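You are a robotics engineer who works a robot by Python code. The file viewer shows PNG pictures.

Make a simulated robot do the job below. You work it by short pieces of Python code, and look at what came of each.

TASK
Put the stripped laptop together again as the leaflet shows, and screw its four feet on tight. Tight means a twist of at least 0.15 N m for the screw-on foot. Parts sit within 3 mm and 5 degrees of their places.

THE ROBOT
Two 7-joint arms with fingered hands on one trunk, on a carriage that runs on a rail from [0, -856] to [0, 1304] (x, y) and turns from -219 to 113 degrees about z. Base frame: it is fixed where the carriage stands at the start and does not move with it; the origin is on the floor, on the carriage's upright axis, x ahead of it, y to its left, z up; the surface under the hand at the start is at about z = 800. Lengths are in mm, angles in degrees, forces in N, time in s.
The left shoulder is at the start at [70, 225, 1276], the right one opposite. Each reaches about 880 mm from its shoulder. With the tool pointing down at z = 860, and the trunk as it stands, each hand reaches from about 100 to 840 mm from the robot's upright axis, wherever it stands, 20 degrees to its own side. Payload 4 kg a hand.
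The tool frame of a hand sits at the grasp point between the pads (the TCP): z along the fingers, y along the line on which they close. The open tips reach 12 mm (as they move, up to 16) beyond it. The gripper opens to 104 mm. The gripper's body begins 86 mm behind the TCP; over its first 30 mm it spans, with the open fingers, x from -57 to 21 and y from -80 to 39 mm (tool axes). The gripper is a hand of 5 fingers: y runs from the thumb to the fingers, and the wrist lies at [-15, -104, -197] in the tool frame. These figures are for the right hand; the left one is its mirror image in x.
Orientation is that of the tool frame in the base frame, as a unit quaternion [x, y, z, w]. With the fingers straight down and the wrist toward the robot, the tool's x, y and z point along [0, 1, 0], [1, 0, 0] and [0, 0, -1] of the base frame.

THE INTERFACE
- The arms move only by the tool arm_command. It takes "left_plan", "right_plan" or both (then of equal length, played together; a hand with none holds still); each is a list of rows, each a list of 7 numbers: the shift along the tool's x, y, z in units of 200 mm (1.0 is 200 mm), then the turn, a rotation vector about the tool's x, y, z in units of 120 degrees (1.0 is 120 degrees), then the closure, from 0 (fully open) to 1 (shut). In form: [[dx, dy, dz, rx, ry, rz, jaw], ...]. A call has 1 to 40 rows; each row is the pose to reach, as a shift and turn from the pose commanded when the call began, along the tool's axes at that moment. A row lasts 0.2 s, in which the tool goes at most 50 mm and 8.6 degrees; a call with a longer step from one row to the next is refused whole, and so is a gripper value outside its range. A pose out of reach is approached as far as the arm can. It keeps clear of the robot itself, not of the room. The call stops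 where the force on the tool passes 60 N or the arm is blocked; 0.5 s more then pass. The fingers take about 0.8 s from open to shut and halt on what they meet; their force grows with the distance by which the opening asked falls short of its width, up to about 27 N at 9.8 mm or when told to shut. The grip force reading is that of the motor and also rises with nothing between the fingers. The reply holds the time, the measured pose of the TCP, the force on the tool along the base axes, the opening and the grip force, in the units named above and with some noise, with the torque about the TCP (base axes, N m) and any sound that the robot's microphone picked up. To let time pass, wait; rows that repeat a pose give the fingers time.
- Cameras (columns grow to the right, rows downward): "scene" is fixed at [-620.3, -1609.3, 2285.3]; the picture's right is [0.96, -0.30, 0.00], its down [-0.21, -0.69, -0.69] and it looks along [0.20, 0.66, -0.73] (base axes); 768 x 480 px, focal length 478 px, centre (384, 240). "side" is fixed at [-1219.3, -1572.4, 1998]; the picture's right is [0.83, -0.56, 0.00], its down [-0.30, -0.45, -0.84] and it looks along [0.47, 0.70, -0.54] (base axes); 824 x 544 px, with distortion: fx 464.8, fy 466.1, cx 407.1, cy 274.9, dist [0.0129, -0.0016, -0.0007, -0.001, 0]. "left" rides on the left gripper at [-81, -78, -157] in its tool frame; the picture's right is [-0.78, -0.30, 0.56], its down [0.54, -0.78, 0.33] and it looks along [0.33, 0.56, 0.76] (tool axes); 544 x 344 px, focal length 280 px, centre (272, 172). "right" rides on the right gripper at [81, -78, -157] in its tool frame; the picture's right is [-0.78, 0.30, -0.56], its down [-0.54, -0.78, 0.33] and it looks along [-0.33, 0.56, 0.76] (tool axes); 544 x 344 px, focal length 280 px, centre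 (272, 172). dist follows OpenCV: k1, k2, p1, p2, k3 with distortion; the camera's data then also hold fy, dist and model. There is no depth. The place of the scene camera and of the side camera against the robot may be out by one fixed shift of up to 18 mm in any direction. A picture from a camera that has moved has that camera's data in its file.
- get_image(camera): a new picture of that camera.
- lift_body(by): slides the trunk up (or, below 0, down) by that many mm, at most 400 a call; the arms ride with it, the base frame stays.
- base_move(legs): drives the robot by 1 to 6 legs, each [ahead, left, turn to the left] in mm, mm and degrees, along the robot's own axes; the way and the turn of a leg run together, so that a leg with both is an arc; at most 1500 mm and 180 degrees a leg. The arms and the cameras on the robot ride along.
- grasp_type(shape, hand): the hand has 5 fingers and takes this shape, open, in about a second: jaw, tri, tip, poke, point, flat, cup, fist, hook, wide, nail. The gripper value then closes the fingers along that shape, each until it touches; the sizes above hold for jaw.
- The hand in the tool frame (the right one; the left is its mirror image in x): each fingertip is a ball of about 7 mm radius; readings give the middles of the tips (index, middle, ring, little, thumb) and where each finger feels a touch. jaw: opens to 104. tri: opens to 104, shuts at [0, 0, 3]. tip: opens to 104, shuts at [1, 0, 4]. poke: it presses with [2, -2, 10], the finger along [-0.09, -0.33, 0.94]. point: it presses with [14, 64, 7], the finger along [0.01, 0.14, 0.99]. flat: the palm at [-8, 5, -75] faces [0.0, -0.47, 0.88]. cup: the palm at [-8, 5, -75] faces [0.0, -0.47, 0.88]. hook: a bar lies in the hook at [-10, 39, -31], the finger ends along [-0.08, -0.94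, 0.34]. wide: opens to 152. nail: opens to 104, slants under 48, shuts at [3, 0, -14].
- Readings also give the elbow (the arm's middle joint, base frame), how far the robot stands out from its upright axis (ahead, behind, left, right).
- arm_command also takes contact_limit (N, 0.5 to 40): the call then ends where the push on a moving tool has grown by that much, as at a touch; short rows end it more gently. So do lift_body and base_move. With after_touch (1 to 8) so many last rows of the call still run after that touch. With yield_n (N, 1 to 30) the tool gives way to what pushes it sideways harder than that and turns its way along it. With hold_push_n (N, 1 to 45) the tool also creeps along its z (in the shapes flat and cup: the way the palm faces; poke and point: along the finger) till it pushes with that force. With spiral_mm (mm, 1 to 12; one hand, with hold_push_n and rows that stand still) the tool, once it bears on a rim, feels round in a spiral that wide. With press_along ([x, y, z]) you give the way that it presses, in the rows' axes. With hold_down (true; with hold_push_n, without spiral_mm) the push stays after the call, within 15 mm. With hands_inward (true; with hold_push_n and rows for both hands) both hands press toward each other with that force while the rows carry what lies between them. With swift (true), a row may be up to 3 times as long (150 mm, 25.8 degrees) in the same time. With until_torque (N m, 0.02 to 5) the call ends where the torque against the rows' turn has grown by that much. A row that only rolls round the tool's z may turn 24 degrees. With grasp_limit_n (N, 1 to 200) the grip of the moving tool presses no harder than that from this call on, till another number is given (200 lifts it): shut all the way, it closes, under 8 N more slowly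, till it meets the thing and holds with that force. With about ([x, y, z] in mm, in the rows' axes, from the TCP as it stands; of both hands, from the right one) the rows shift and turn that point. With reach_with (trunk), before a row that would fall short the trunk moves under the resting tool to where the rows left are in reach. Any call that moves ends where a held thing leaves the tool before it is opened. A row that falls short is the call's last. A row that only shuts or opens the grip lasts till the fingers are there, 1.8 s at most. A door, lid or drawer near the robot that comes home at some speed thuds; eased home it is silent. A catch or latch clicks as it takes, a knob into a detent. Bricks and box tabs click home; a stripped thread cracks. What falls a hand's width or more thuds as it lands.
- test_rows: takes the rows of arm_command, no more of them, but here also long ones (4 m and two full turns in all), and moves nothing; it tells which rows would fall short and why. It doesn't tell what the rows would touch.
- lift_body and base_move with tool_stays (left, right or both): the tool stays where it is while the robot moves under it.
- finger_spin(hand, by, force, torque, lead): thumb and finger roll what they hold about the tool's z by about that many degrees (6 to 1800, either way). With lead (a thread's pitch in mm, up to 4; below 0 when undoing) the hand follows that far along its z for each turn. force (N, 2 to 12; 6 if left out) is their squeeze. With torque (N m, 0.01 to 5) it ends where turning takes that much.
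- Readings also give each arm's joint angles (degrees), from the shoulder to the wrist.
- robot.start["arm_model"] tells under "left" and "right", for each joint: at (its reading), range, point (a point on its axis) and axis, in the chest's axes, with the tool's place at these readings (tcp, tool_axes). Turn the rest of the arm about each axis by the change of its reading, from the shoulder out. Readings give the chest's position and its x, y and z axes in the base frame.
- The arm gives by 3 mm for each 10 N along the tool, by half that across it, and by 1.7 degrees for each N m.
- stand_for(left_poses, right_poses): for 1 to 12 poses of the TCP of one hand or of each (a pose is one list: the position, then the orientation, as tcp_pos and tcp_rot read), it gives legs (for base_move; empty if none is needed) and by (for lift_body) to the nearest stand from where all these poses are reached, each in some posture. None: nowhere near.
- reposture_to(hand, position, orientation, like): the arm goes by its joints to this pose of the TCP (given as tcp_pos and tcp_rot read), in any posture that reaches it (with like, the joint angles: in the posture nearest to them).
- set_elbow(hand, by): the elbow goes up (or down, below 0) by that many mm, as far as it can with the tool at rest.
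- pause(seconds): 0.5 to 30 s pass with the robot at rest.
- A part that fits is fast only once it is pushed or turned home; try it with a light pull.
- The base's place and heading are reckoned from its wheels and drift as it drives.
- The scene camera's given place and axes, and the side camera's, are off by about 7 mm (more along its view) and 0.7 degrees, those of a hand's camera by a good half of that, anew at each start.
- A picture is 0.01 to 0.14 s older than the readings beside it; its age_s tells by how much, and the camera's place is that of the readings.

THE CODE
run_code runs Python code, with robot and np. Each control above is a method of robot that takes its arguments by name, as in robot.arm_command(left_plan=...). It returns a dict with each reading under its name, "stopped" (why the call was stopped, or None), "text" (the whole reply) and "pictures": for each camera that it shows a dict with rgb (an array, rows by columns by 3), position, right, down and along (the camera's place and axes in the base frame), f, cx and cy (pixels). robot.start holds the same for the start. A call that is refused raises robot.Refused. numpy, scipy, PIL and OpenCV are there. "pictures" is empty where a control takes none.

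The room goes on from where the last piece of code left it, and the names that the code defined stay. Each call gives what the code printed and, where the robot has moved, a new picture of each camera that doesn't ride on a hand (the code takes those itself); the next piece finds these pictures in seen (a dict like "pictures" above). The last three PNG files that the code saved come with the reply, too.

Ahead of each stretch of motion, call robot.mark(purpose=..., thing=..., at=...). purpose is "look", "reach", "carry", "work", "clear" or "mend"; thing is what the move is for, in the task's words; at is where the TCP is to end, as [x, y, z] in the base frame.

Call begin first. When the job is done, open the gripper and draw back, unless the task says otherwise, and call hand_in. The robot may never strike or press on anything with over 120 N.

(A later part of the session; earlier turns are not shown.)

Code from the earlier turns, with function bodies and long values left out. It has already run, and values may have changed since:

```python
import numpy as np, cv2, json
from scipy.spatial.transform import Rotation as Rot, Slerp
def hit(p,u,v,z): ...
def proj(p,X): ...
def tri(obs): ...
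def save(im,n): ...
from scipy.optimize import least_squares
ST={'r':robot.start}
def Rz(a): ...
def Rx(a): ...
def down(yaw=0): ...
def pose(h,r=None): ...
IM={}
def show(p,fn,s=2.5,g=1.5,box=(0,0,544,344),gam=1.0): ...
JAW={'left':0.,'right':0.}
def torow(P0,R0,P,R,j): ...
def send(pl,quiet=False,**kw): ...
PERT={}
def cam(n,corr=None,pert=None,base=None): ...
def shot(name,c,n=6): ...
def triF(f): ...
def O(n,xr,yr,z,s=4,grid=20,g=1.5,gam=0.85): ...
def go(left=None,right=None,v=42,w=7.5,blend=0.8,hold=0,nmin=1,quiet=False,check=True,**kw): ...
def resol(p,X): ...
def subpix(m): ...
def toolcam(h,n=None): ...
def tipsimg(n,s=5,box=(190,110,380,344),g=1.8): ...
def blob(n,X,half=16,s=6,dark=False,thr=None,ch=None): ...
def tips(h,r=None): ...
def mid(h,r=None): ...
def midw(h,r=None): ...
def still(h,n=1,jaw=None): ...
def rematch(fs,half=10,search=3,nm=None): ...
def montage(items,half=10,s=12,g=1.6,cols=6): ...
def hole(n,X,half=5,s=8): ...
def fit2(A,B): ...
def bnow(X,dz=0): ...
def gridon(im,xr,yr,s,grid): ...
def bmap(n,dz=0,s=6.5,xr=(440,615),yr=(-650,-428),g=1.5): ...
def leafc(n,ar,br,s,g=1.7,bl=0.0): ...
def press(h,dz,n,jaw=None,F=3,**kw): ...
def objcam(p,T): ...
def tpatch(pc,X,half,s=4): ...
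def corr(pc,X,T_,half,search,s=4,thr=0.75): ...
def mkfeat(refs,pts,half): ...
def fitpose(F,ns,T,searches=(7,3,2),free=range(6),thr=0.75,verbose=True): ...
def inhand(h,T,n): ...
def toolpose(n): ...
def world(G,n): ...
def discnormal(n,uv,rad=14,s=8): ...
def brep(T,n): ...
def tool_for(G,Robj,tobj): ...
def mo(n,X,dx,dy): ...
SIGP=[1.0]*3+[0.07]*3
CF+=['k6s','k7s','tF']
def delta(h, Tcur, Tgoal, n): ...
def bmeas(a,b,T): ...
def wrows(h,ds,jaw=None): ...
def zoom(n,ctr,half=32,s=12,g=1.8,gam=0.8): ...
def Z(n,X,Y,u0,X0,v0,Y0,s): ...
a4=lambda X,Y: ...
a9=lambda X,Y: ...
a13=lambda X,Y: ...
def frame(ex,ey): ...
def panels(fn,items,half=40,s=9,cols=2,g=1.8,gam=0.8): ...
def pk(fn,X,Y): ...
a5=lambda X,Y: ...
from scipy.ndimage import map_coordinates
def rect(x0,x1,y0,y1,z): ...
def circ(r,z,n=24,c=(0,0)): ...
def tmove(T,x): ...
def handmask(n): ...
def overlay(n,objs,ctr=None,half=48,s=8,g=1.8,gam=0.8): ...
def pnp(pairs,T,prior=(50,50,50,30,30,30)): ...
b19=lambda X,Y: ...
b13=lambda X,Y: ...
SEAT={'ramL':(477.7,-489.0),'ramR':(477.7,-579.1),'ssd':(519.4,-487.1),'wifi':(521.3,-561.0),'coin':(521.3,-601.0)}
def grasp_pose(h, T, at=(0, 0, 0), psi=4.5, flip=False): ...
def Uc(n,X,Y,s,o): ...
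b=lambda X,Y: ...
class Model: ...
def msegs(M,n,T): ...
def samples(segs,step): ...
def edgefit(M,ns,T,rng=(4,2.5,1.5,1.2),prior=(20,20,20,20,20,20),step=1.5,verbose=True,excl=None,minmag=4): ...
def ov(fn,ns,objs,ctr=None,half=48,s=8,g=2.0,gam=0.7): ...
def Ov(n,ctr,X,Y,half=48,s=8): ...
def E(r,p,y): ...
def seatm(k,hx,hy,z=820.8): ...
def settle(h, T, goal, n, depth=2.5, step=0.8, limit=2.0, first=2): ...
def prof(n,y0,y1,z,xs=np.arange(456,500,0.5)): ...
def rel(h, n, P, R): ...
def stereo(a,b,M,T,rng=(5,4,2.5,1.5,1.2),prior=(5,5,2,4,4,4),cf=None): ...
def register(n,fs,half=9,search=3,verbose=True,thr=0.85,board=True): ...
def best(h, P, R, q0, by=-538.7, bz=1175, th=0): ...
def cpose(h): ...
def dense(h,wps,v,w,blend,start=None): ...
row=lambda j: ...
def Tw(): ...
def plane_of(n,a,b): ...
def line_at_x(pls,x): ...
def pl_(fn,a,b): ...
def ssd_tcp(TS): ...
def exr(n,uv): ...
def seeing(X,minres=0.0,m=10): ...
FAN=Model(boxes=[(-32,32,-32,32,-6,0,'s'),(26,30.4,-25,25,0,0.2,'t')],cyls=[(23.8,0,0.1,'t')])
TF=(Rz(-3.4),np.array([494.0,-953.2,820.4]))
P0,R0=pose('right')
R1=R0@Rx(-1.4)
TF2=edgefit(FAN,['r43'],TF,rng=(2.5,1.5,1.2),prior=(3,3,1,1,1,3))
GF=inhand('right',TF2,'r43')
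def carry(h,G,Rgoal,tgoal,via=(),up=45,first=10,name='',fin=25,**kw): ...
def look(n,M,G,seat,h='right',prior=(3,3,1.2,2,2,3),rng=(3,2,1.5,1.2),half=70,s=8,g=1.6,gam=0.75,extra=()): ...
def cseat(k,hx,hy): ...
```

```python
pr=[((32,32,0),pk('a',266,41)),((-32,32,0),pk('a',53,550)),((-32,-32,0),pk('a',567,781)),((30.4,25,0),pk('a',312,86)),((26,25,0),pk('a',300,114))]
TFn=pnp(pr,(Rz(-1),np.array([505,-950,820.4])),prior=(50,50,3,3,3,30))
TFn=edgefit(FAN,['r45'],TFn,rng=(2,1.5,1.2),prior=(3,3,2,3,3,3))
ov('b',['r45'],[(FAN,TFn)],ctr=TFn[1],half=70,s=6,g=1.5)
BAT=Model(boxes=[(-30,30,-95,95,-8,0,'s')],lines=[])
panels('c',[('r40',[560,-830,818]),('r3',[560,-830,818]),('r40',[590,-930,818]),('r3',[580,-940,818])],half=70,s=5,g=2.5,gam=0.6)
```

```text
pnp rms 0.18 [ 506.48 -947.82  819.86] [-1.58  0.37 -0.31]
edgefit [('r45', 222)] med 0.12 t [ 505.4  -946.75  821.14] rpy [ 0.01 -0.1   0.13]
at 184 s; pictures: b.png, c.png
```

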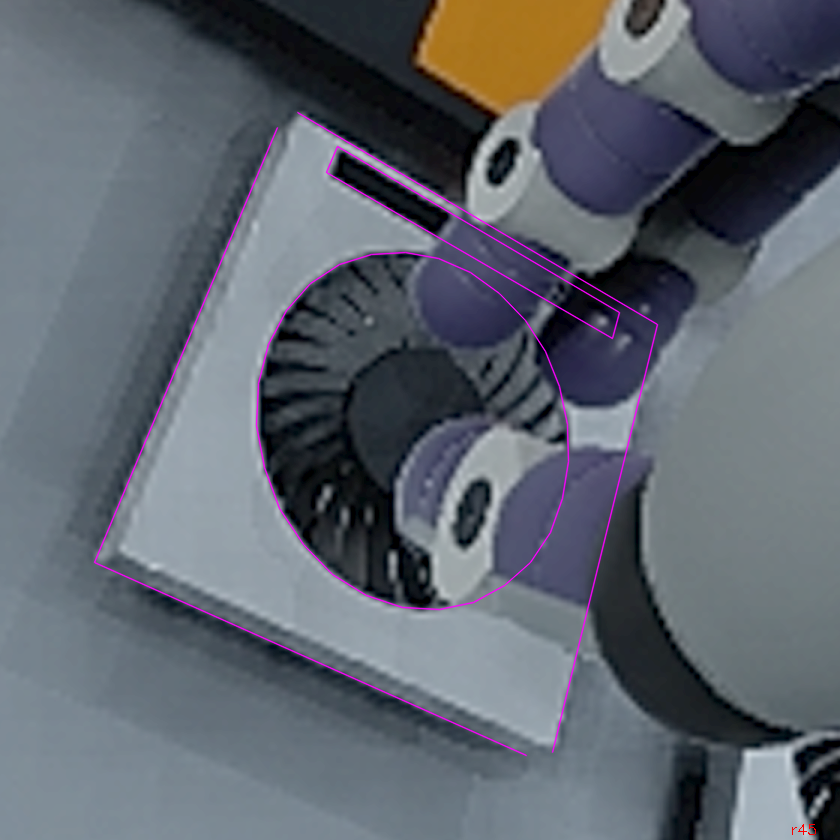

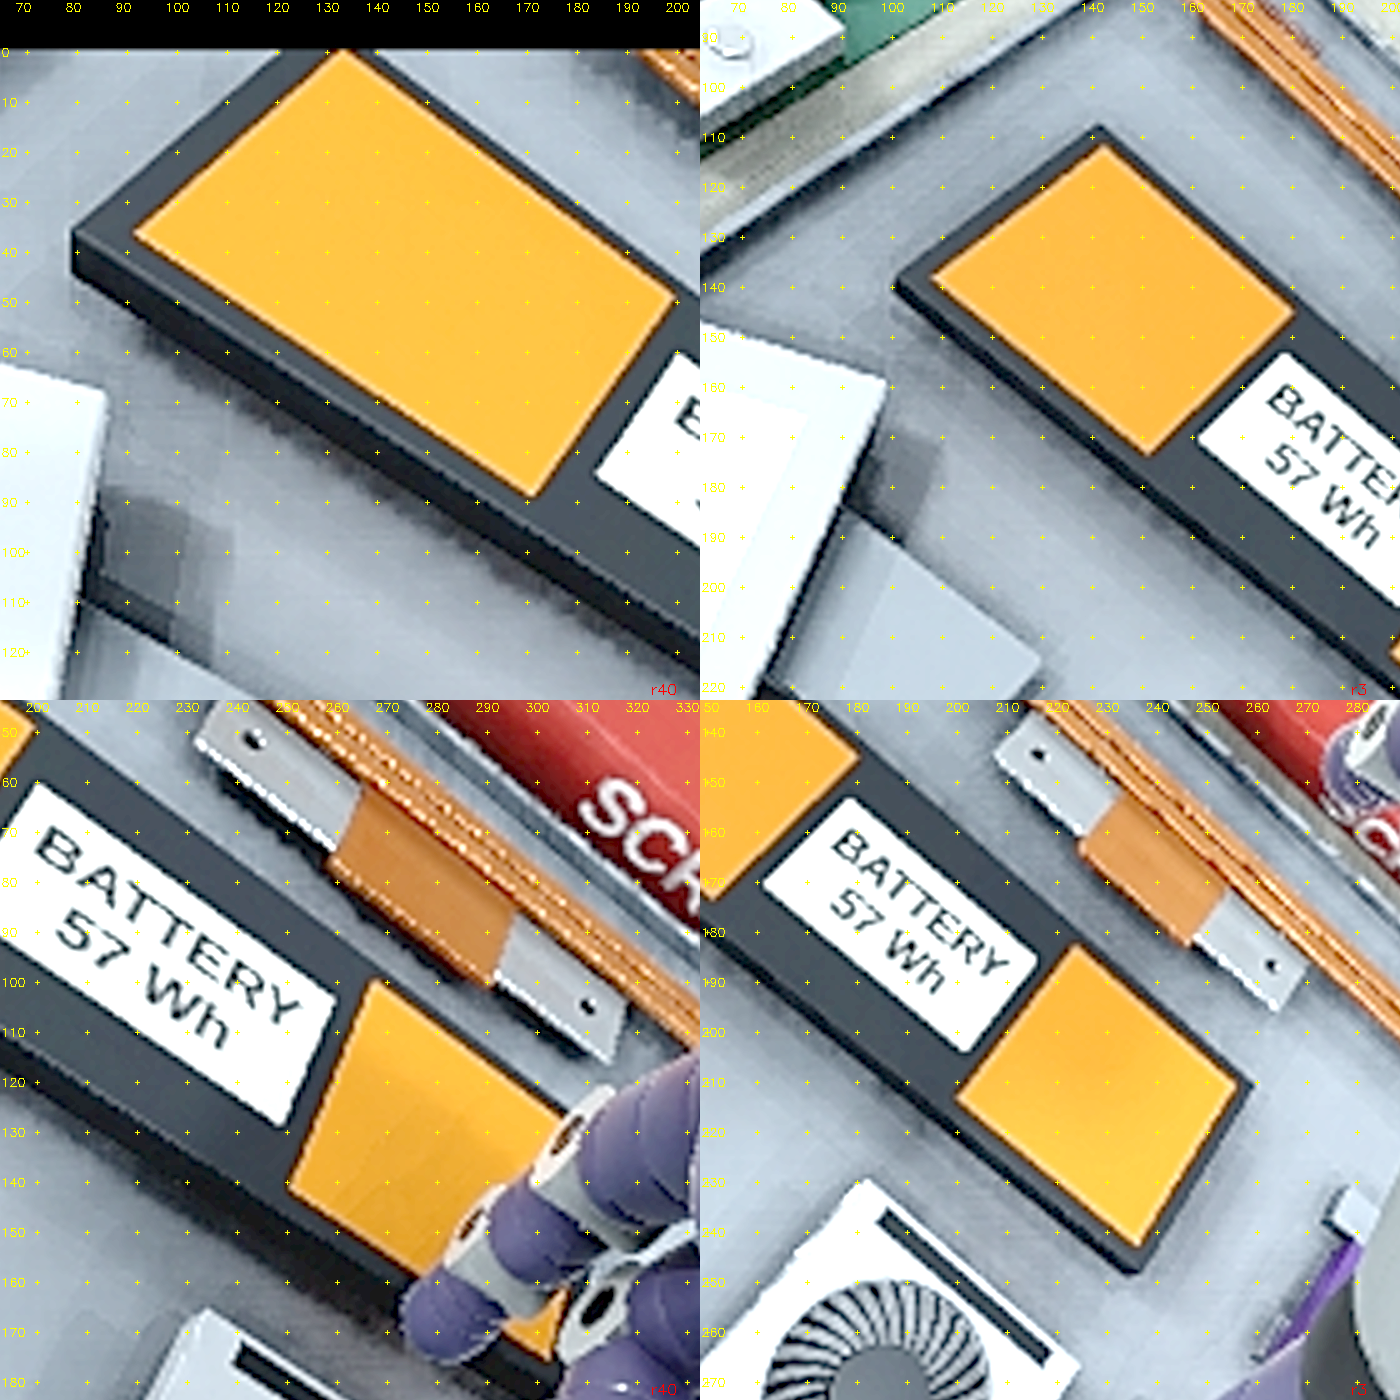

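```python
C={'o1 near-left':[(132,233),(930,277)],'o1 near-right':[(534,497),(1147,456)],'o1 far-right':[(678,294),(1296,312)],'o1 far-left':[(345,47),(1103,141)],'corner top':[(72,230),(895,273)],'corner bot':[(72,272),(895,290)],
'o2 far-left':[(373,978),(1076,941)],'o2 near-left':[(287,1189),(956,1098)],'o2 near-right':[(550,1362),(1140,1247)],'lab fl':[(38,786),(849,796)],'lab fr':[(337,998),(1037,958)],'lab nr':[(286,1129),(966,1053)],
'holeL':[(254,740),(1038,755)],'holeR':[(587,1007),(1272,965)],'brk nl':[(194,740),(993,755)],'brk nr':[(611,1062),(1279,1012)],'cu nl':[(330,855),(1078,845)],'cu nr':[(489,986),(1188,946)]}
W={}
for k,v in C.items():
    X,e=tri([pk('c',*p) for p in v]); W[k]=X; print(k,X,e)
print([hit(*pk('c',*p),820.5) for p in [(1100,123),(1253,1085),(1137,1268)]])
```

```text
o1 near-left [ 555.11 -803.2   819.65] [[-0.3, -0.1], [0.2, 0.1]]
o1 near-right [ 553.87 -859.26  821.74] [[-0.1, -0.0], [0.0, 0.0]]
o1 far-right [ 605.25 -859.4   821.05] [[0.1, 0.1], [-0.1, -0.1]]
o1 far-left [ 607.39 -802.64  818.46] [[-0.7, -0.4], [0.4, 0.3]]
corner top [ 551.87 -797.88  817.52] [[-0.2, -0.1], [0.1, 0.1]]
corner bot [ 551.87 -798.39  810.03] [[0.2, 0.1], [-0.1, -0.0]]
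o2 far-left [ 607.09 -927.87  819.04] [[-0.2, -0.2], [0.1, 0.2]]
o2 near-left [ 554.77 -927.64  820.36] [[-0.1, -0.1], [0.0, 0.1]]
o2 near-right [ 555.35 -984.39  819.79] [[0.1, 0.1], [-0.0, -0.1]]
lab fl [ 596.66 -864.03  818.4 ] [[-0.3, -0.2], [0.2, 0.2]]
lab fr [ 594.83 -922.39  821.67] [[-0.2, -0.2], [0.1, 0.2]]
lab nr [ 564.21 -923.14  821.36] [[-0.2, -0.3], [0.1, 0.2]]
holeL [ 645.15 -890.35  813.7 ] [[-0.1, -0.1], [0.1, 0.1]]
holeR [ 646.9  -976.73  812.03] [[0.0, 0.0], [-0.0, -0.0]]
brk nl [ 637.07 -881.56  811.58] [[0.1, 0.1], [-0.1, -0.1]]
brk nr [ 635.83 -985.18  813.51] [[0.1, 0.2], [-0.1, -0.1]]
cu nl [ 632.51 -913.07  813.73] [[0.2, 0.2], [-0.1, -0.2]]
cu nr [ 633.03 -953.67  811.93] [[0.1, 0.1], [-0.0, -0.1]]
[array([ 609.15, -799.16,  820.5 ]), array([ 608.71, -987.48,  820.5 ]), array([ 550.49, -986.37,  820.5 ])]
at 184 s; pictures: none, as the robot has not moved
```

```python
robot.mark(purpose='mend',thing='first fan',at=[490,-951,831])
P0,R0=pose('right'); R1=down(-0.5)@Rx(-1.0)
go(right=[([501,-948,842],R1,0.93),([501,-948,835],R1,0.93,8)],v=20,quiet=True)
send(wrows('right',[(0,0,-z) for z in (1.5,2.7,3.9,5,6,7)]),contact_limit=1.5)
send(wrows('right',[(0,0,0),(-4,-1,0),(-8,-2,0),(-12,-3,0),(-12,-3,0)]),hold_push_n=2)
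send(wrows('right',[(2,0,5),(4,0,6),(4,0,6)],jaw=[0.9,0.6,0.28]),quiet=True)
shot('r46','right',5); print(toolpose('r46')[0])
TFn2=edgefit(FAN,['r46'],(Rz(0),np.array([495,-949.5,820.6])),rng=(6,4,2.5,1.5,1.2),prior=(6,6,1,2,2,5))
ov('b',['r46'],[(FAN,TFn2)],ctr=TFn2[1],half=70,s=6,g=1.5)
```

```text
t=186.7 stopped=stopped in row 5 (right hand): the force on the tool changed by as much as was asked; the commanded pose now lies on the row's line, as far along as the tool got
 right [ 501.3 -946.3  830.8] yaw -0.8 tilt 1.1 F [0.3, -0.8, 2.3] T [0.02, 0.03, 0.0] gap 5.2 grip 0.0 q [50, 82, -74, 111, 45, -40, 50]
  | right_touch: [-, -, -, -, [3.0, -15.6, 12.7]]
  | right joints allow a turn about the tool's z of: [140.0, -20.0]
  | stopped in row 5 (right hand): the force on the tool changed by as much as was asked; the commanded pose now lies on the row's line, as far along as the tool got
t=188.2 stopped=None
 right [ 488.1 -950.4  829.9] yaw -0.8 tilt 1.1 F [-0.6, -0.7, 2.9] T [0.01, 0.0, 0.02] gap 8.5 grip 0.0 q [49, 84, -75, 113, 44, -39, 52]
  | right_touch: [-, [-13.5, 8.1, 12.0], -, -, [3.3, -14.8, 11.7]]
  | right joints allow a turn about the tool's z of: [140.0, -10.0]
[ 490.79 -949.79  838.35]
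edgefit [('r46', 226)] med 0.21 t [ 499.14 -947.87  820.3 ] rpy [-2.73  7.26 -1.77]
at 189 s; pictures: scene, side, b.png
```

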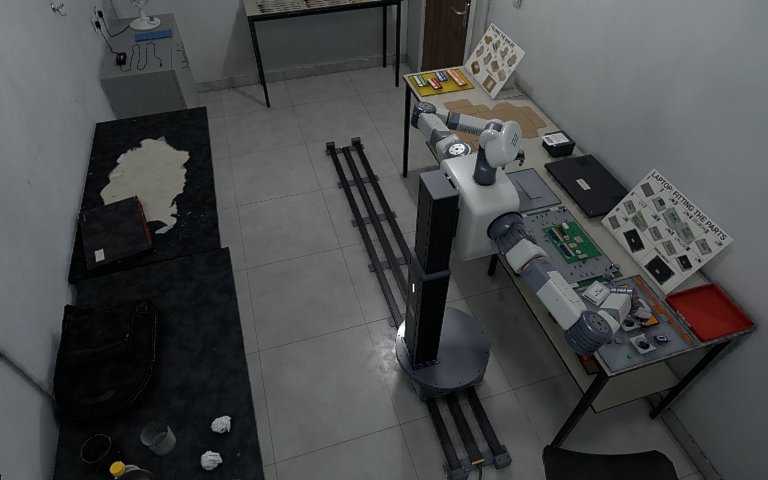

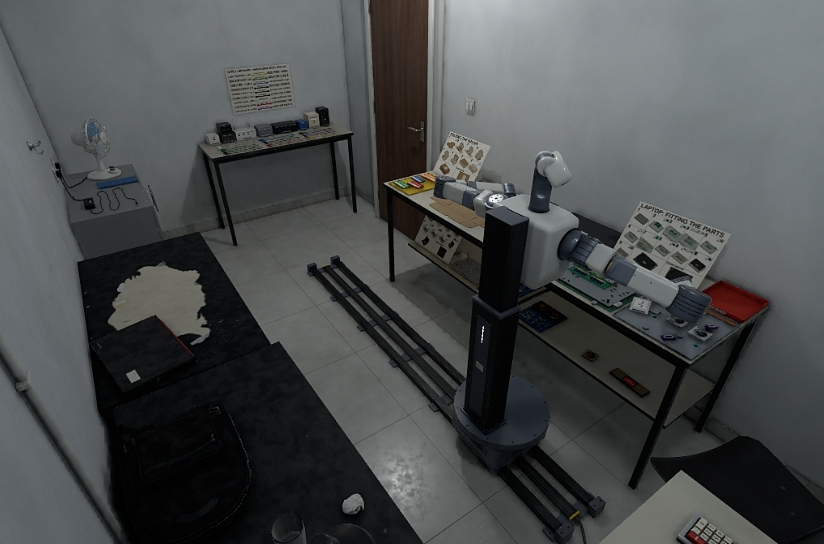

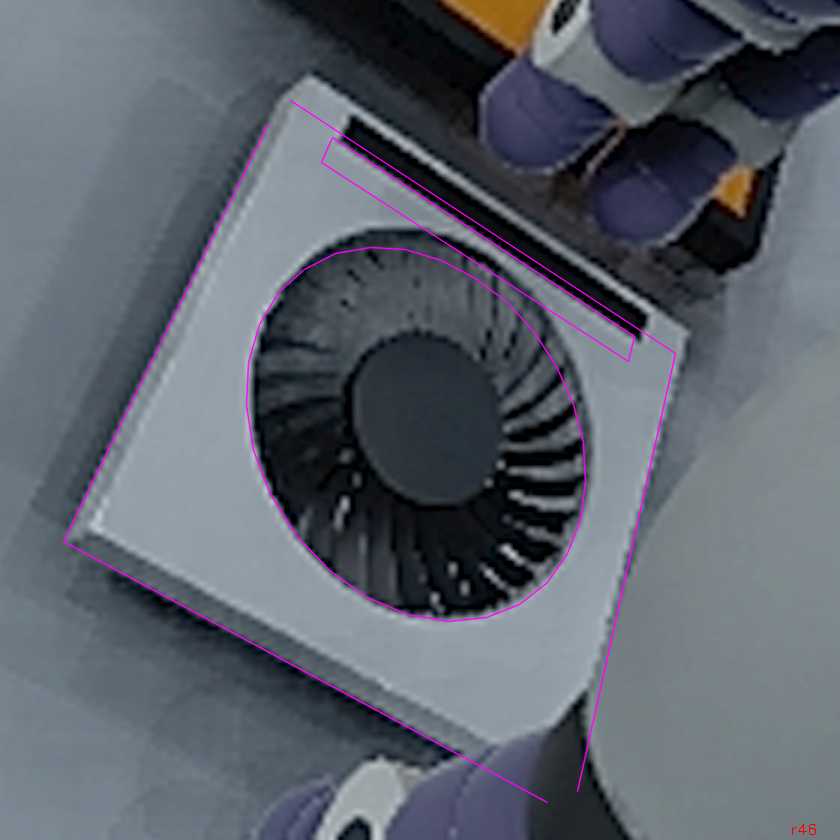

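```python
TFn2=edgefit(FAN,['r46'],(Rz(-1.5),np.array([500.5,-948.5,820.8])),rng=(3,2.5,1.5,1.2),prior=(6,6,1,1,1,5))
ov('b',['r46'],[(FAN,TFn2)],ctr=TFn2[1],half=70,s=6,g=1.5); print(ST['r']['right_fingertips'],ST['r']['right_tcp_pos'])
print(hit(*( (cam('r46'),)+tuple(proj(cam('r46'),np.array([550.5,-950,820.3])))),820.3))
BATM=Model(boxes=[(-30,30,-95,95,-7,0,'s'),(-25.7,25.7,34,90.5,0,0.2,'t'),(-25.7,25.7,-90.5,-34,0,0.2,'t'),(-15.6,15.6,-29.5,29.5,0,0.2,'t')])
TB=edgefit(BATM,['r3','r40','r45','r46'],(np.eye(3),np.array([580.3,-893.5,820.3])),rng=(3,2,1.5,1.2),prior=(3,3,2,1,1,2))
ov('c',['r46'],[(BATM,TB)],ctr=TB[1],half=120,s=4,g=2.5,gam=0.6)
```

```text
edgefit [('r46', 251)] med 0.10 t [ 499.62 -947.4   821.85] rpy [ 0.1  -0.12  0.09]
[[9.4, 44.1, 3.7], [-7.6, 44.8, 4.0], [-25.0, -7.2, -55.0], [-35.7, -8.9, -62.1], [-0.1, -45.0, 3.5]] [491.7, -948.6, 836.2]
[ 550.5 -950.   820.3]
edgefit [('r3', 712), ('r40', 478), ('r45', 565), ('r46', 522)] med 0.28 t [ 579.44 -893.33  821.16] rpy [-0.33  1.05 -0.2 ]
at 189 s; pictures: b.png, c.png
```

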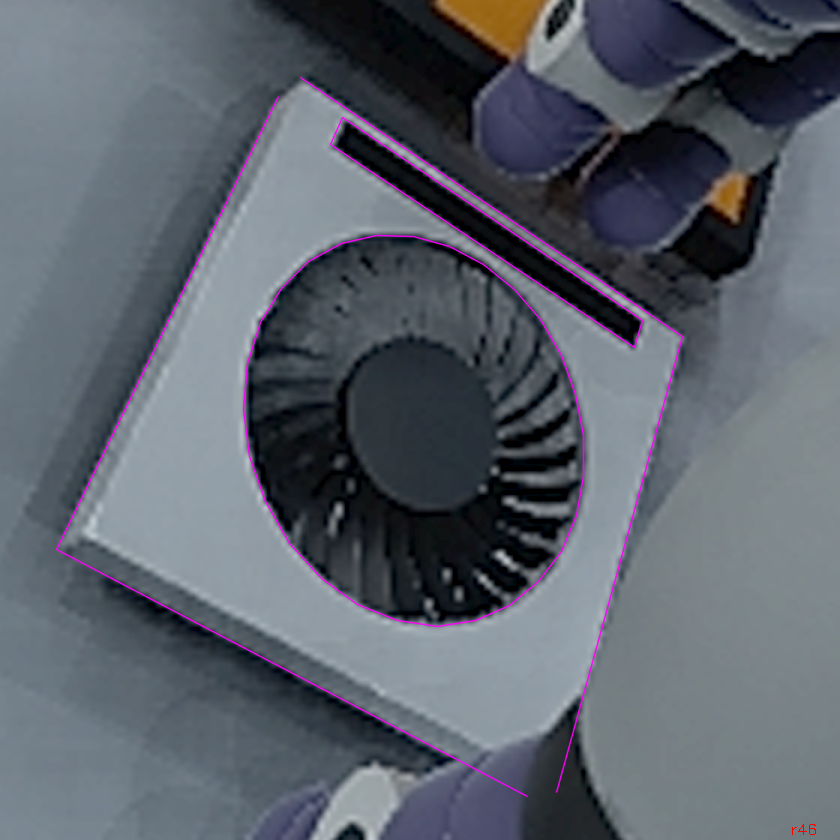

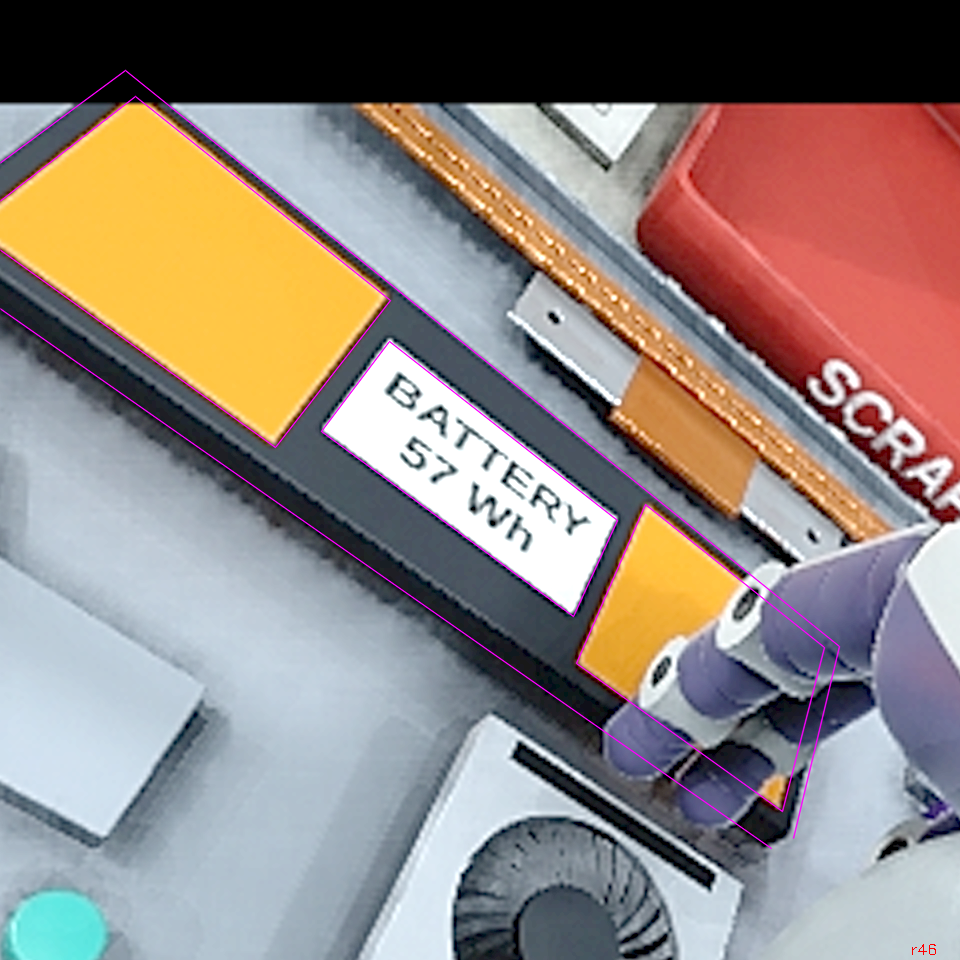

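```python
robot.mark(purpose='reach',thing='first fan',at=[496,-947,820])
d=np.array([495.6,-947.6,0])-toolpose('r46')[0]
send(wrows('right',[(d[0],d[1],z) for z in (-2,-6,-10,-13.5,-16.2)],jaw=0.29),contact_limit=2.5,quiet=True); print(ST['r']['stopped'],ST['r']['right_tcp_pos'],ST['r']['right_touch'])
if ST['r']['stopped'] is None:
    send(still('right',3,1.0),grasp_limit_n=7)
shot('r47','right',5); print(toolpose('r47')[0],ST['r']['right_fingertips'])
TF2=edgefit(FAN,['r47'],(Rz(0),np.array([496,-947.4,821.5])),rng=(3,2.5,1.5,1.2),prior=(3,3,1,1,1,3)); GF=inhand('right',TF2,'r47'); print(GF[1])
ov('b',['r47'],[(FAN,TF2)],ctr=TF2[1],half=70,s=6,g=1.5)
```

```text
None [498.5, -948.0, 821.2] [None, [-7.6, 51.9, 1.6], None, None, None]
t=192.1 stopped=None
 right [ 498.9 -948.   821.1] yaw -0.8 tilt 1.1 F [0.5, 0.3, 0.5] T [0.01, -0.01, 0.01] gap 60.0 grip 6.8 q [48, 82, -74, 111, 43, -39, 52]
  | left_mean force: [-0.05, 0.25, -0.1]
  | right_mean force: [-0.19, 0.11, 0.06]
  | right_touch: [[9.2, 27.7, 4.3], [-8.4, 28.6, 3.9], -, -, [0.3, -34.9, 2.9]]
  | right joints allow a turn about the tool's z of: [140.0, -10.0]
[ 497.26 -948.02  821.81] [[8.7, 33.8, 4.1], [-8.7, 34.8, 4.3], [-25.0, -6.5, -61.1], [-36.4, -7.4, -68.1], [-0.1, -40.9, 3.2]]
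edgefit [('r47', 202)] med 0.11 t [ 493.64 -948.48  821.53] rpy [-1.04 -0.12  2.09]
[-0.51 -3.61  0.21]
at 192 s; pictures: scene, side, b.png
```

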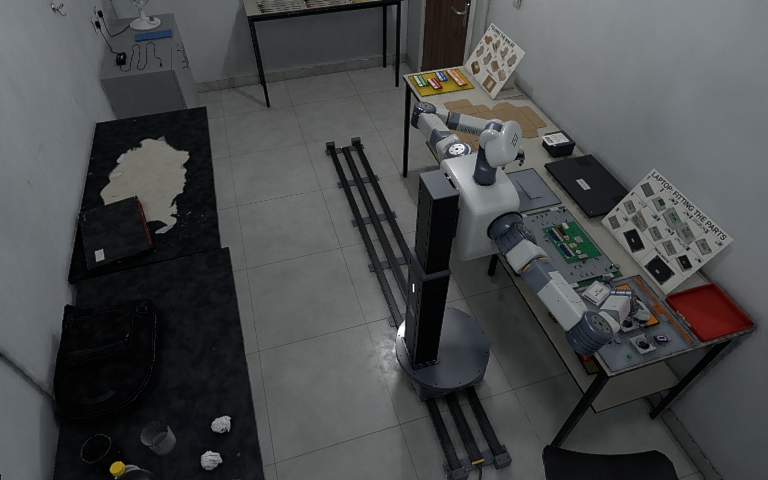

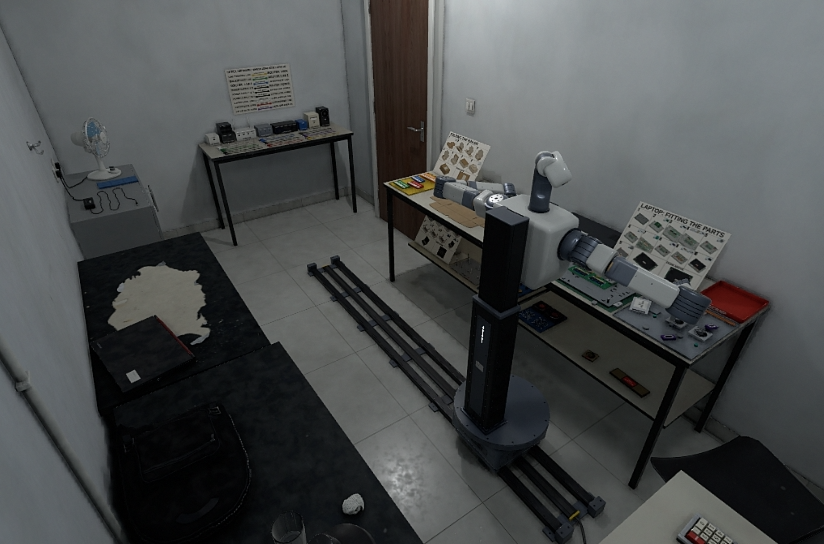

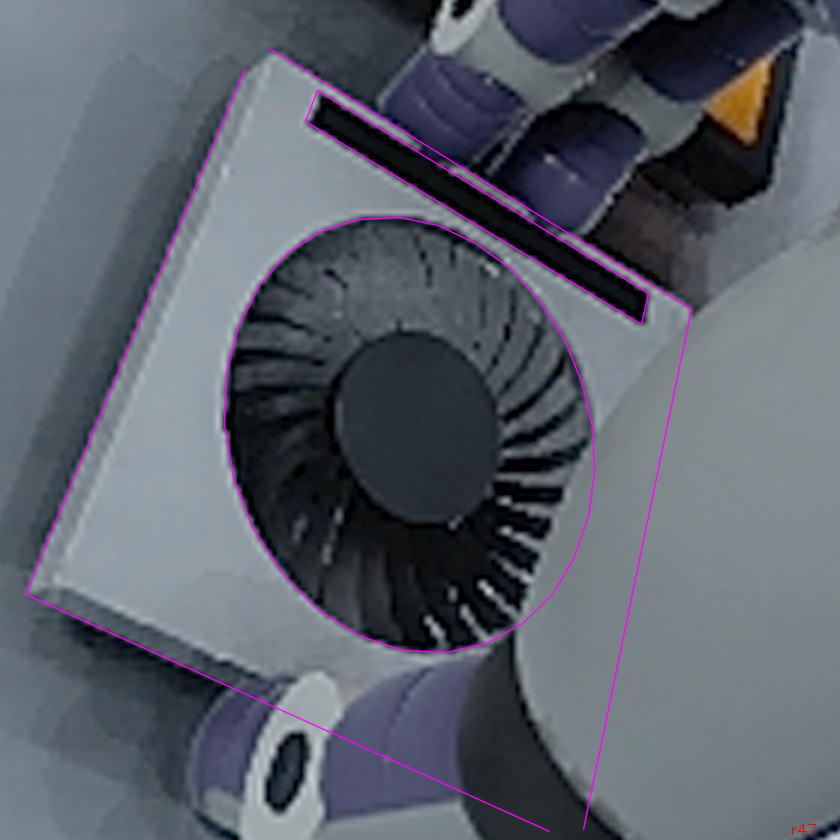

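```python
r=carry('right',GF,Rz(0.1),[*SEAT['fanL'],828],via=[(508,-850,880),(542,-470,875)],name='first fan')
T=look('r48',FAN,GF,cseat('fanL',32.8,32.8)); show(IM['r48'],'b.png',s=2,g=1.4)
```

```text
t=196.5 stopped=None
 right [ 545.7 -391.8  828.6] yaw -2.6 tilt 1.1 F [0.2, -0.4, -0.6] T [-0.01, 0.02, 0.0] gap 60.3 grip 6.8 q [65, -4, -88, 78, 27, -85, 87]
  | right_touch: [[7.7, 28.3, 4.2], [-7.5, 29.5, 4.0], -, -, [-0.2, -35.0, 3.5]]
  | right joints allow a turn about the tool's z of: [40.0, -140.0]
reg r48 shift [-0.6   0.31 -0.59] n 2 inl 2 med 0.14
expected [ 541.06 -391.86  828.3 ]
edgefit [('r48', 197)] med 0.11 t [ 541.33 -392.3   828.44] rpy [0.61 0.5  1.14]
at 197 s; pictures: scene, side, a.png, b.png
```

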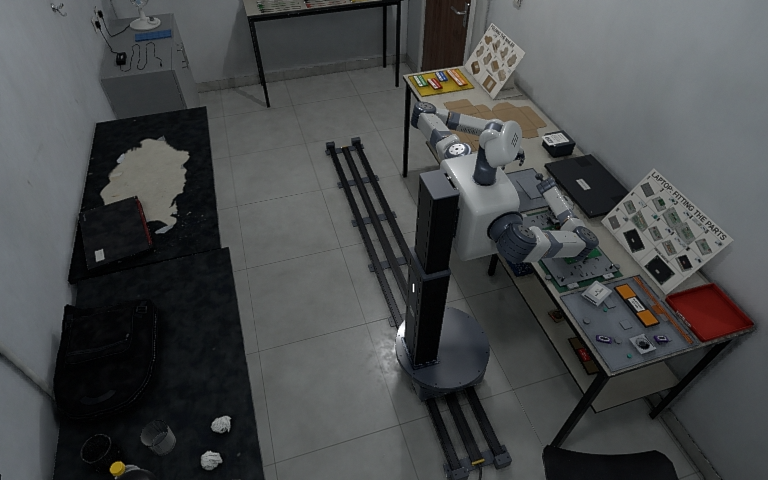

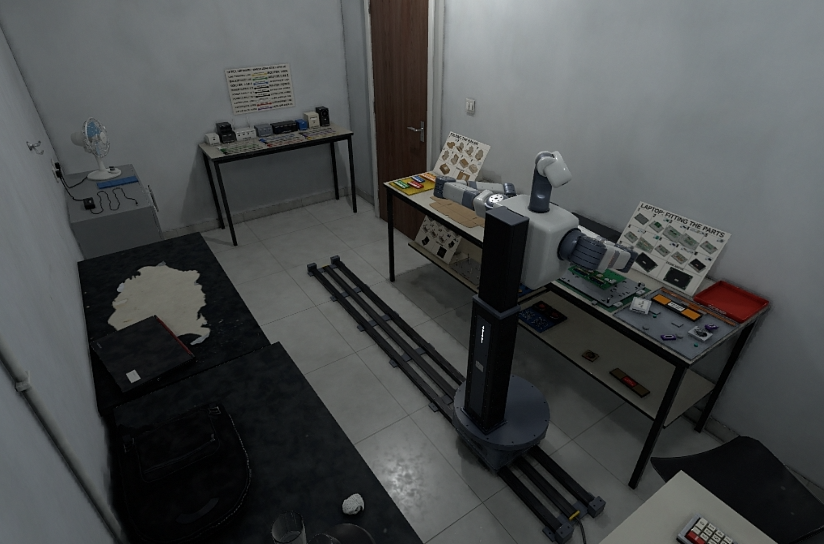

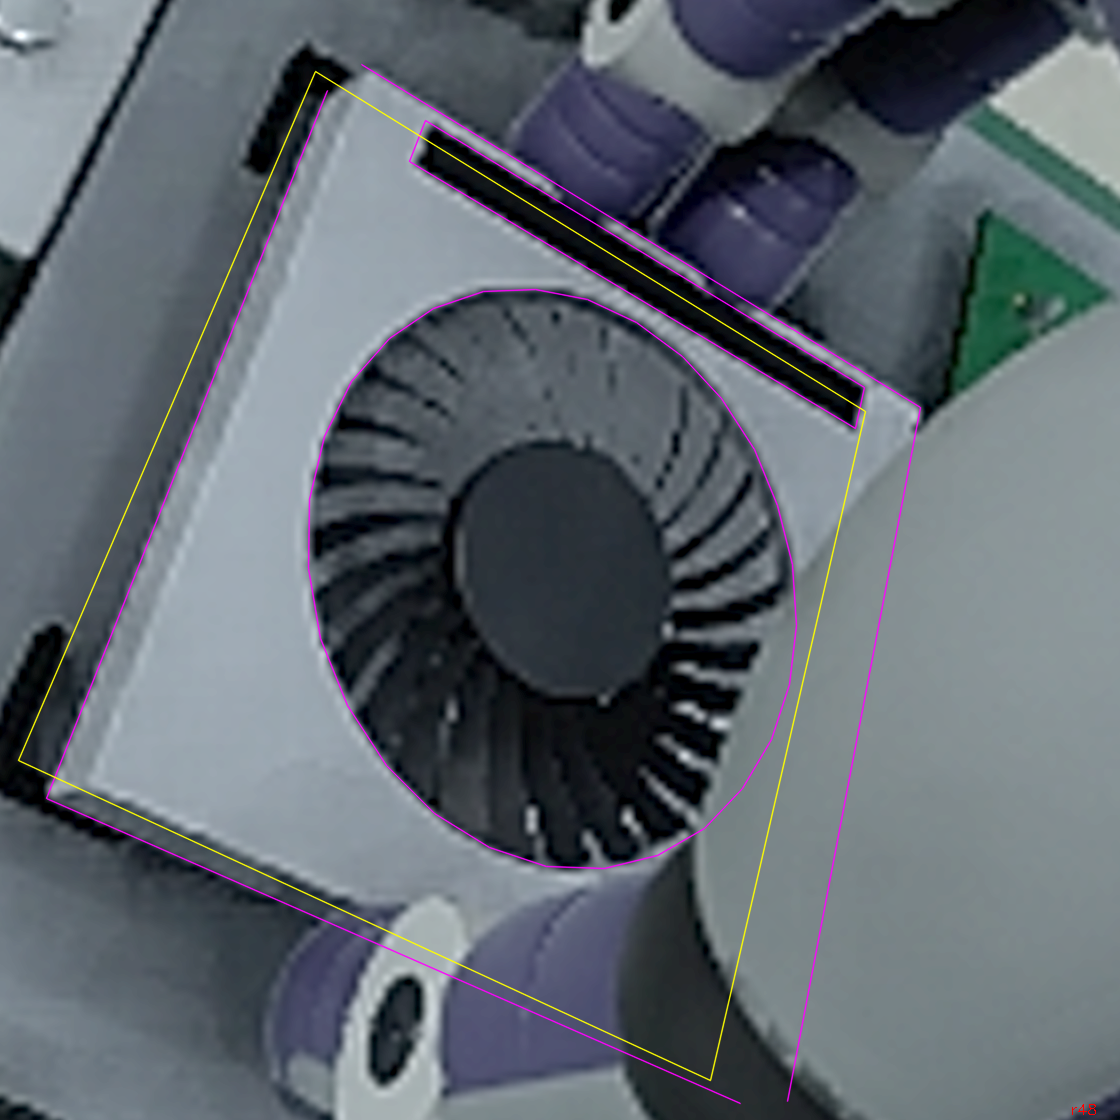

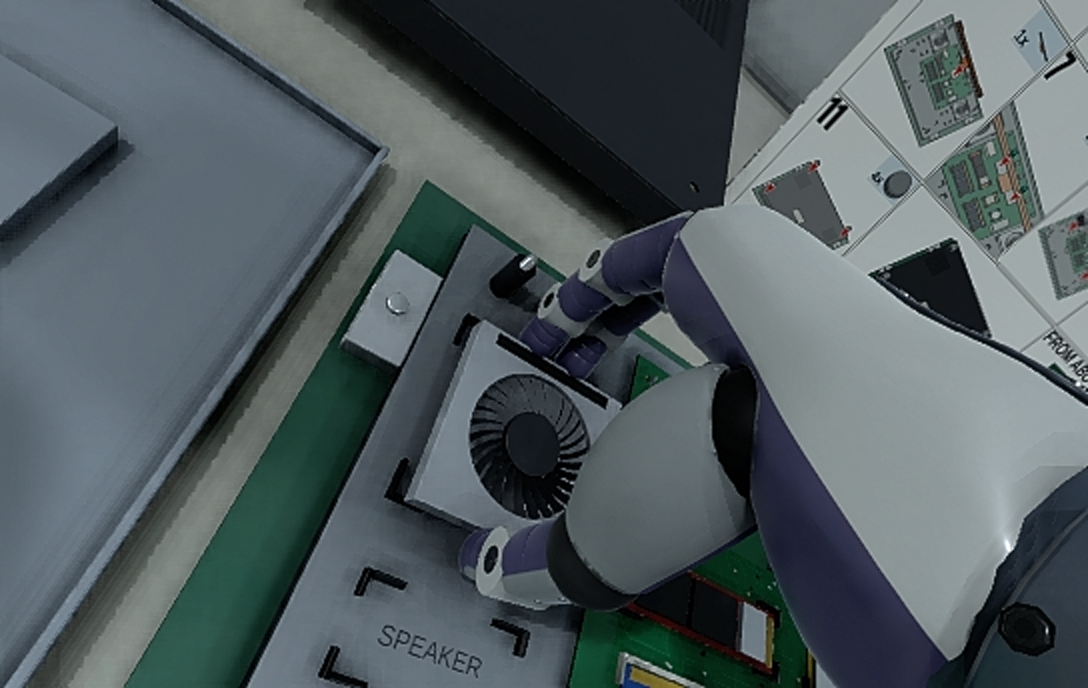

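```python
for X in [(370,-380,816),(440,-380,816),(370,-480,816),(440,-480,816),(372,-502,816),(432,-502,816),(372,-692,816),(432,-692,816)]: print(X,sorted(seeing(X),key=lambda a:-a[1])[:7])
save(np.hstack([O(n,(355,455),(-520,-360),816.8,s=5,grid=10,g=1.8) for n in ['l48','l50']]),'a.png')
save(np.hstack([O(n,(355,455),(-720,-560),816.8,s=5,grid=10,g=1.8) for n in ['r39','r6']]),'b.png')
```

```text
(370, -380, 816) [('l50', 1.55), ('l49', 1.54), ('l48', 1.42), ('l26a', 0.33)]
(440, -380, 816) [('r10', 1.35), ('r7', 1.29), ('l17', 1.11), ('l49', 1.11), ('l50', 1.11), ('l32', 1.1), ('l33', 1.1)]
(370, -480, 816) [('r8', 2.47), ('r9', 2.45), ('r10', 2.13), ('r7', 1.96), ('l48', 1.21), ('l51', 0.52), ('l53', 0.52)]
(440, -480, 816) [('r8', 1.55), ('r9', 1.54), ('r10', 1.45), ('l17', 1.43), ('r7', 1.38), ('l3', 1.05), ('l24', 1.01)]
(372, -502, 816) [('r8', 2.41), ('r9', 2.41), ('r10', 2.09), ('r7', 1.92), ('l53', 0.56), ('l51', 0.55), ('l52', 0.55)]
(432, -502, 816) [('l32', 1.74), ('l33', 1.74), ('l34', 1.73), ('l29', 1.7), ('l30', 1.7), ('l31', 1.7), ('r8', 1.65)]
(372, -692, 816) [('r32', 1.15), ('r33', 1.15), ('r34', 1.15), ('r35', 1.15), ('r36', 1.15), ('r37', 1.15), ('r38', 1.15)]
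(432, -692, 816) [('l22', 2.12), ('l35', 2.11), ('l24', 2.01), ('l23', 2.0), ('r13', 1.22), ('r15', 1.22), ('r25', 1.22)]
at 197 s; pictures: a.png, b.png
```

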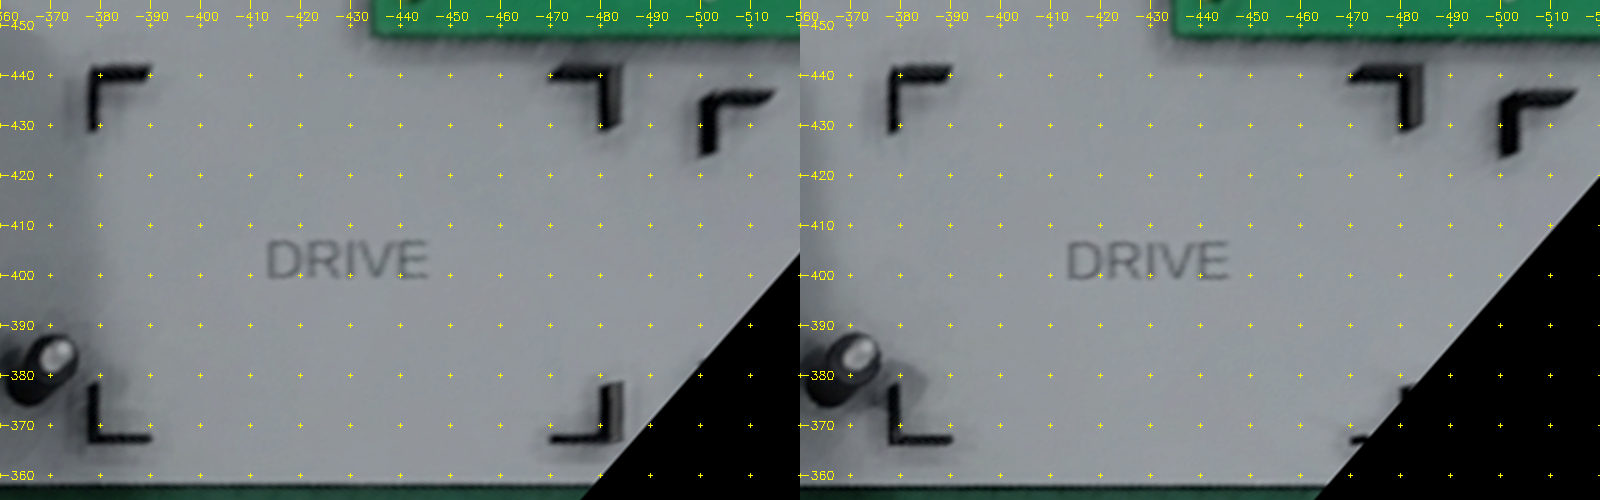

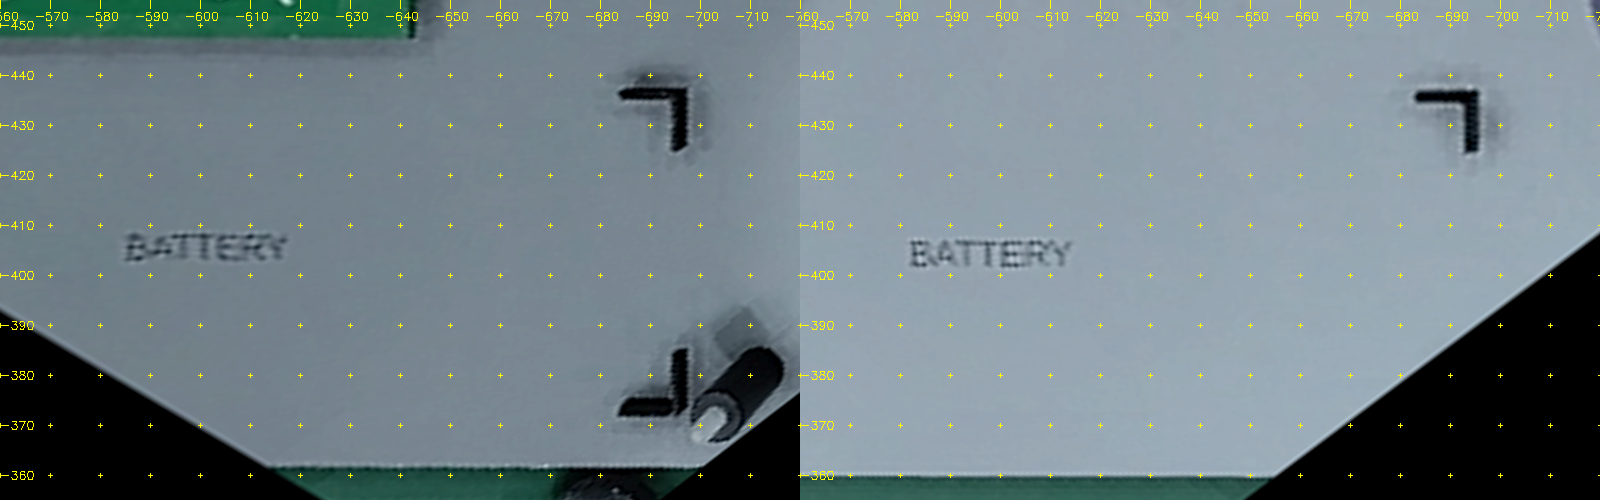

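```python
SEAT.update(drive=(404.2,-431.0),batt=(404.6,-598.6))
DIM={'fanL':(32,32,12,12),'fanR':(32,32,12,12),'spkL':(11,25,7.4,12),'spkR':(11,25,7.4,12),'drive':(35,50,12.5,12.5),'batt':(30,95,12.5,12.5)}
BG=dict(c=0.8,t=2.0,h=3.0,z=813.8,yaw=0.1)
def brk_local(k,sx,sy,G):
    hx,hy,lx,ly=DIM[k]; ix,iy=hx+G['c'],hy+G['c']; ox,oy=ix+G['t'],iy+G['t']
    return np.array([(ox,oy),(ox-lx,oy),(ox-lx,iy),(ix,iy),(ix,oy-ly),(ox,oy-ly)])*[sx,sy]
def brk_edges(k,sx,sy,G,ctr):
    # (a,b,outward normal) of the six top edges
    L=brk_local(k,sx,sy,G); N=np.array([(0,1),(-1,0),(0,-1),(-1,0),(0,-1),(1,0)])*[sx,sy]; R2=Rz(G['yaw'])[:2,:2]
    L=L@R2.T+ctr; return L,np.roll(L,-1,0),N@R2.T
def brk_pts(S,G,SE):
    out=np.zeros((len(S),3)); cache={}
    for i,(k,sx,sy,e,f,top) in enumerate(S):
        key=(k,sx,sy)
        if key not in cache: cache[key]=brk_edges(k,sx,sy,G,np.array(SE[k]))
        A,B,N=cache[key]; out[i,:2]=A[e]+(B[e]-A[e])*f; out[i,2]=G['z']+(G['h'] if top else 0)
    return out
def brk_obs(n,r_=3,keys=None,excl=None):
    c=cam(n); im=c['rgb'].astype(np.float32).mean(-1); hm=handmask(n); S=[]; D=[]; NN=[]
    for k in keys or DIM:
        for sx in (-1,1):
            for sy in (-1,1):
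                A,B,N=brk_edges(k,sx,sy,BG,np.array(SEAT[k])); X=np.r_[A[0],816.]
                if (X-c['position'])@c['along']<30 or resol(c,X)<0.55: continue
                for e in (0,2,3,5):
                    vis=(c['position'][:2]-A[e])@N[e]>0; ln=np.linalg.norm(B[e]-A[e])
                    fs={0:(.25,.5,.75),5:(.25,.5,.75),2:(.2,.45),3:(.55,.8)}[e]
                    for f in fs: S.append((k,sx,sy,e,f,not vis)); D.append(np.r_[(B[e]-A[e])/ln,0]); NN.append(np.r_[N[e],0])
    if not S: return [],None,None
    X=brk_pts(S,BG,SEAT); uv=proj(c,X); d=proj(c,X+np.array(D)*.5)-uv; d/=np.linalg.norm(d,axis=1,keepdims=True); nn=np.c_[-d[:,1],d[:,0]]
    nn*=np.sign(((proj(c,X+np.array(NN)*.5)-uv)*nn).sum(1))[:,None]
    ok=(uv[:,0]>5)&(uv[:,0]<538)&(uv[:,1]>5)&(uv[:,1]<338); ok&=~hm[np.clip(uv[:,1].astype(int),0,343),np.clip(uv[:,0].astype(int),0,543)]
    if excl is not None: ok&=~excl(n,uv)
    ss=np.arange(-r_-2,r_+2.01,0.25); prof=0
    for o in (-0.7,0,0.7):
        Q_=uv[:,None]+o*d[:,None]+ss[None,:,None]*nn[:,None]; prof=prof+map_coordinates(im,[Q_[...,1],Q_[...,0]],order=1)/3
    g=prof[:,4:]-prof[:,:-4]; sm=ss[2:-2]; i=(g*np.exp(-.5*(sm/(r_*1.2))**2)*(np.abs(sm)<=r_)).argmax(1); ar=np.arange(len(i)); i=np.clip(i,4,len(sm)-5)
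    a_,b_,c_=g[ar,i-1],g[ar,i],g[ar,i+1]; off=sm[i]+0.25*np.clip((a_-c_)/(2*(a_-2*b_+c_)-1e-9),-1,1)
    ins=prof[ar,i+2-5]; outs=prof[ar,np.clip(i+2+6,0,len(ss)-1)]; ok&=(ins<0.55*outs)&(b_>6)
    return [s for s,o in zip(S,ok) if o],nn[ok],(uv+off[:,None]*nn)[ok]
names=['l17','l18','l40','l48','l50','l51','l53','r39','r32','r11','r6','r7','r10','l43','l22','l24','l35','r48','l3','l32','r28']
KS=list(DIM); P00={n:PERT.get(n,np.zeros(6)).copy() for n in names}
for it,r_ in enumerate((3,2,1.5)):
    OB={n:brk_obs(n,r_) for n in names}; nm=[n for n in names if len(OB[n][0])>=12]
    def unpack(x):
        G=dict(BG); G.update(c=x[0],t=x[1],h=x[2],yaw=x[3]); SE={k:x[4+2*i:6+2*i] for i,k in enumerate(KS)}; return G,SE,{n:x[16+6*i:22+6*i] for i,n in enumerate(nm)}
    def res(x):
        G,SE,PP=unpack(x); out=[]
        for n in nm:
            S,nn,q=OB[n]; e=((proj(cam(n,pert=PP[n]),brk_pts(S,G,SE))-q)*nn).sum(1); out.append(np.sign(e)*0.4*np.sqrt(np.log1p((e/0.4)**2))/0.45); out.append((PP[n]-P00[n])/(np.array(SIGP)*(0.5 if n!='r48' else 1.2)))
        return np.concatenate(out)
    x0=np.r_[BG['c'],BG['t'],BG['h'],BG['yaw'],np.ravel([SEAT[k] for k in KS]),np.ravel([PERT.get(n,np.zeros(6)) for n in nm])]
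    from scipy.sparse import lil_matrix
    rows=sum(len(OB[n][0])+6 for n in nm); JS=lil_matrix((rows,len(x0)),dtype=int); o=0
    for i,n in enumerate(nm): m=len(OB[n][0])+6; JS[o:o+m,:16]=1; JS[o:o+m,16+6*i:22+6*i]=1; o+=m
    s=least_squares(res,x0,jac_sparsity=JS,x_scale='jac',max_nfev=12); G,SE,PP=unpack(s.x); BG.update(G); SEAT.update({k:tuple(SE[k]) for k in KS}); PERT.update({n:PP[n].copy() for n in nm})
    print(it,{k:round(float(v),2) for k,v in BG.items()},{k:np.round(SEAT[k],2).tolist() for k in KS},'med',np.median(np.abs(s.fun))*.45)
print([(n,len(OB[n][0]),np.round((PERT[n]-P00[n])[:3],1).tolist()) for n in nm])
```

```text
0 {'c': 0.72, 't': 1.63, 'h': 3.25, 'z': 813.8, 'yaw': 0.05} {'fanL': [544.62, -392.09], 'fanR': [544.88, -684.41], 'spkL': [477.57, -388.15], 'spkR': [477.73, -688.46], 'drive': [404.41, -430.27], 'batt': [404.52, -598.49]} med 0.1572588838334334
1 {'c': 0.72, 't': 1.64, 'h': 3.27, 'z': 813.8, 'yaw': 0.05} {'fanL': [544.63, -392.09], 'fanR': [544.88, -684.43], 'spkL': [477.58, -388.15], 'spkR': [477.72, -688.47], 'drive': [404.4, -430.23], 'batt': [404.52, -598.5]} med 0.15766561079117028
2 {'c': 0.72, 't': 1.64, 'h': 3.27, 'z': 813.8, 'yaw': 0.05} {'fanL': [544.63, -392.09], 'fanR': [544.88, -684.43], 'spkL': [477.57, -388.15], 'spkR': [477.72, -688.47], 'drive': [404.41, -430.23], 'batt': [404.52, -598.5]} med 0.15749860675098584
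[('l17', 110, [0.0, 0.1, 0.2]), ('l18', 50, [-0.1, 0.5, -0.2]), ('l40', 101, [0.3, 0.1, 0.0]), ('l48', 130, [-0.1, 0.2, 0.9]), ('l50', 119, [-0.1, 0.1, 0.9]), ('l51', 48, [-0.0, 0.1, -0.2]), ('l53', 50, [-0.0, 0.1, -0.2]), ('r39', 100, [-0.0, 0.0, 0.3]), ('r32', 100, [0.0, 0.1, 0.1]), ('r11', 95, [0.0, 0.2, 0.0]), ('r6', 168, [0.2, 0.2, -0.3]), ('r7', 129, [-0.1, 0.2, 0.1]), ('r10', 115, [0.4, 0.5, 0.8]), ('l43', 53, [-0.1, 0.1, -0.5]), ('l22', 101, [-0.0, -0.1, -0.4]), ('l24', 97, [0.1, 0.2, -0.4]), ('l35', 106, [-0.1, 0.1, -0.6]), ('r48', 37, [-0.1, 0.1, 0.8]), ('l3', 117, [0.0, 0.1, 0.0]), ('l32', 36, [-0.4, 0.6, 0.8]), ('r28', 26, [-0.5, -0.5, 0.5])]
at 197 s; pictures: none, as the robot has not moved
```

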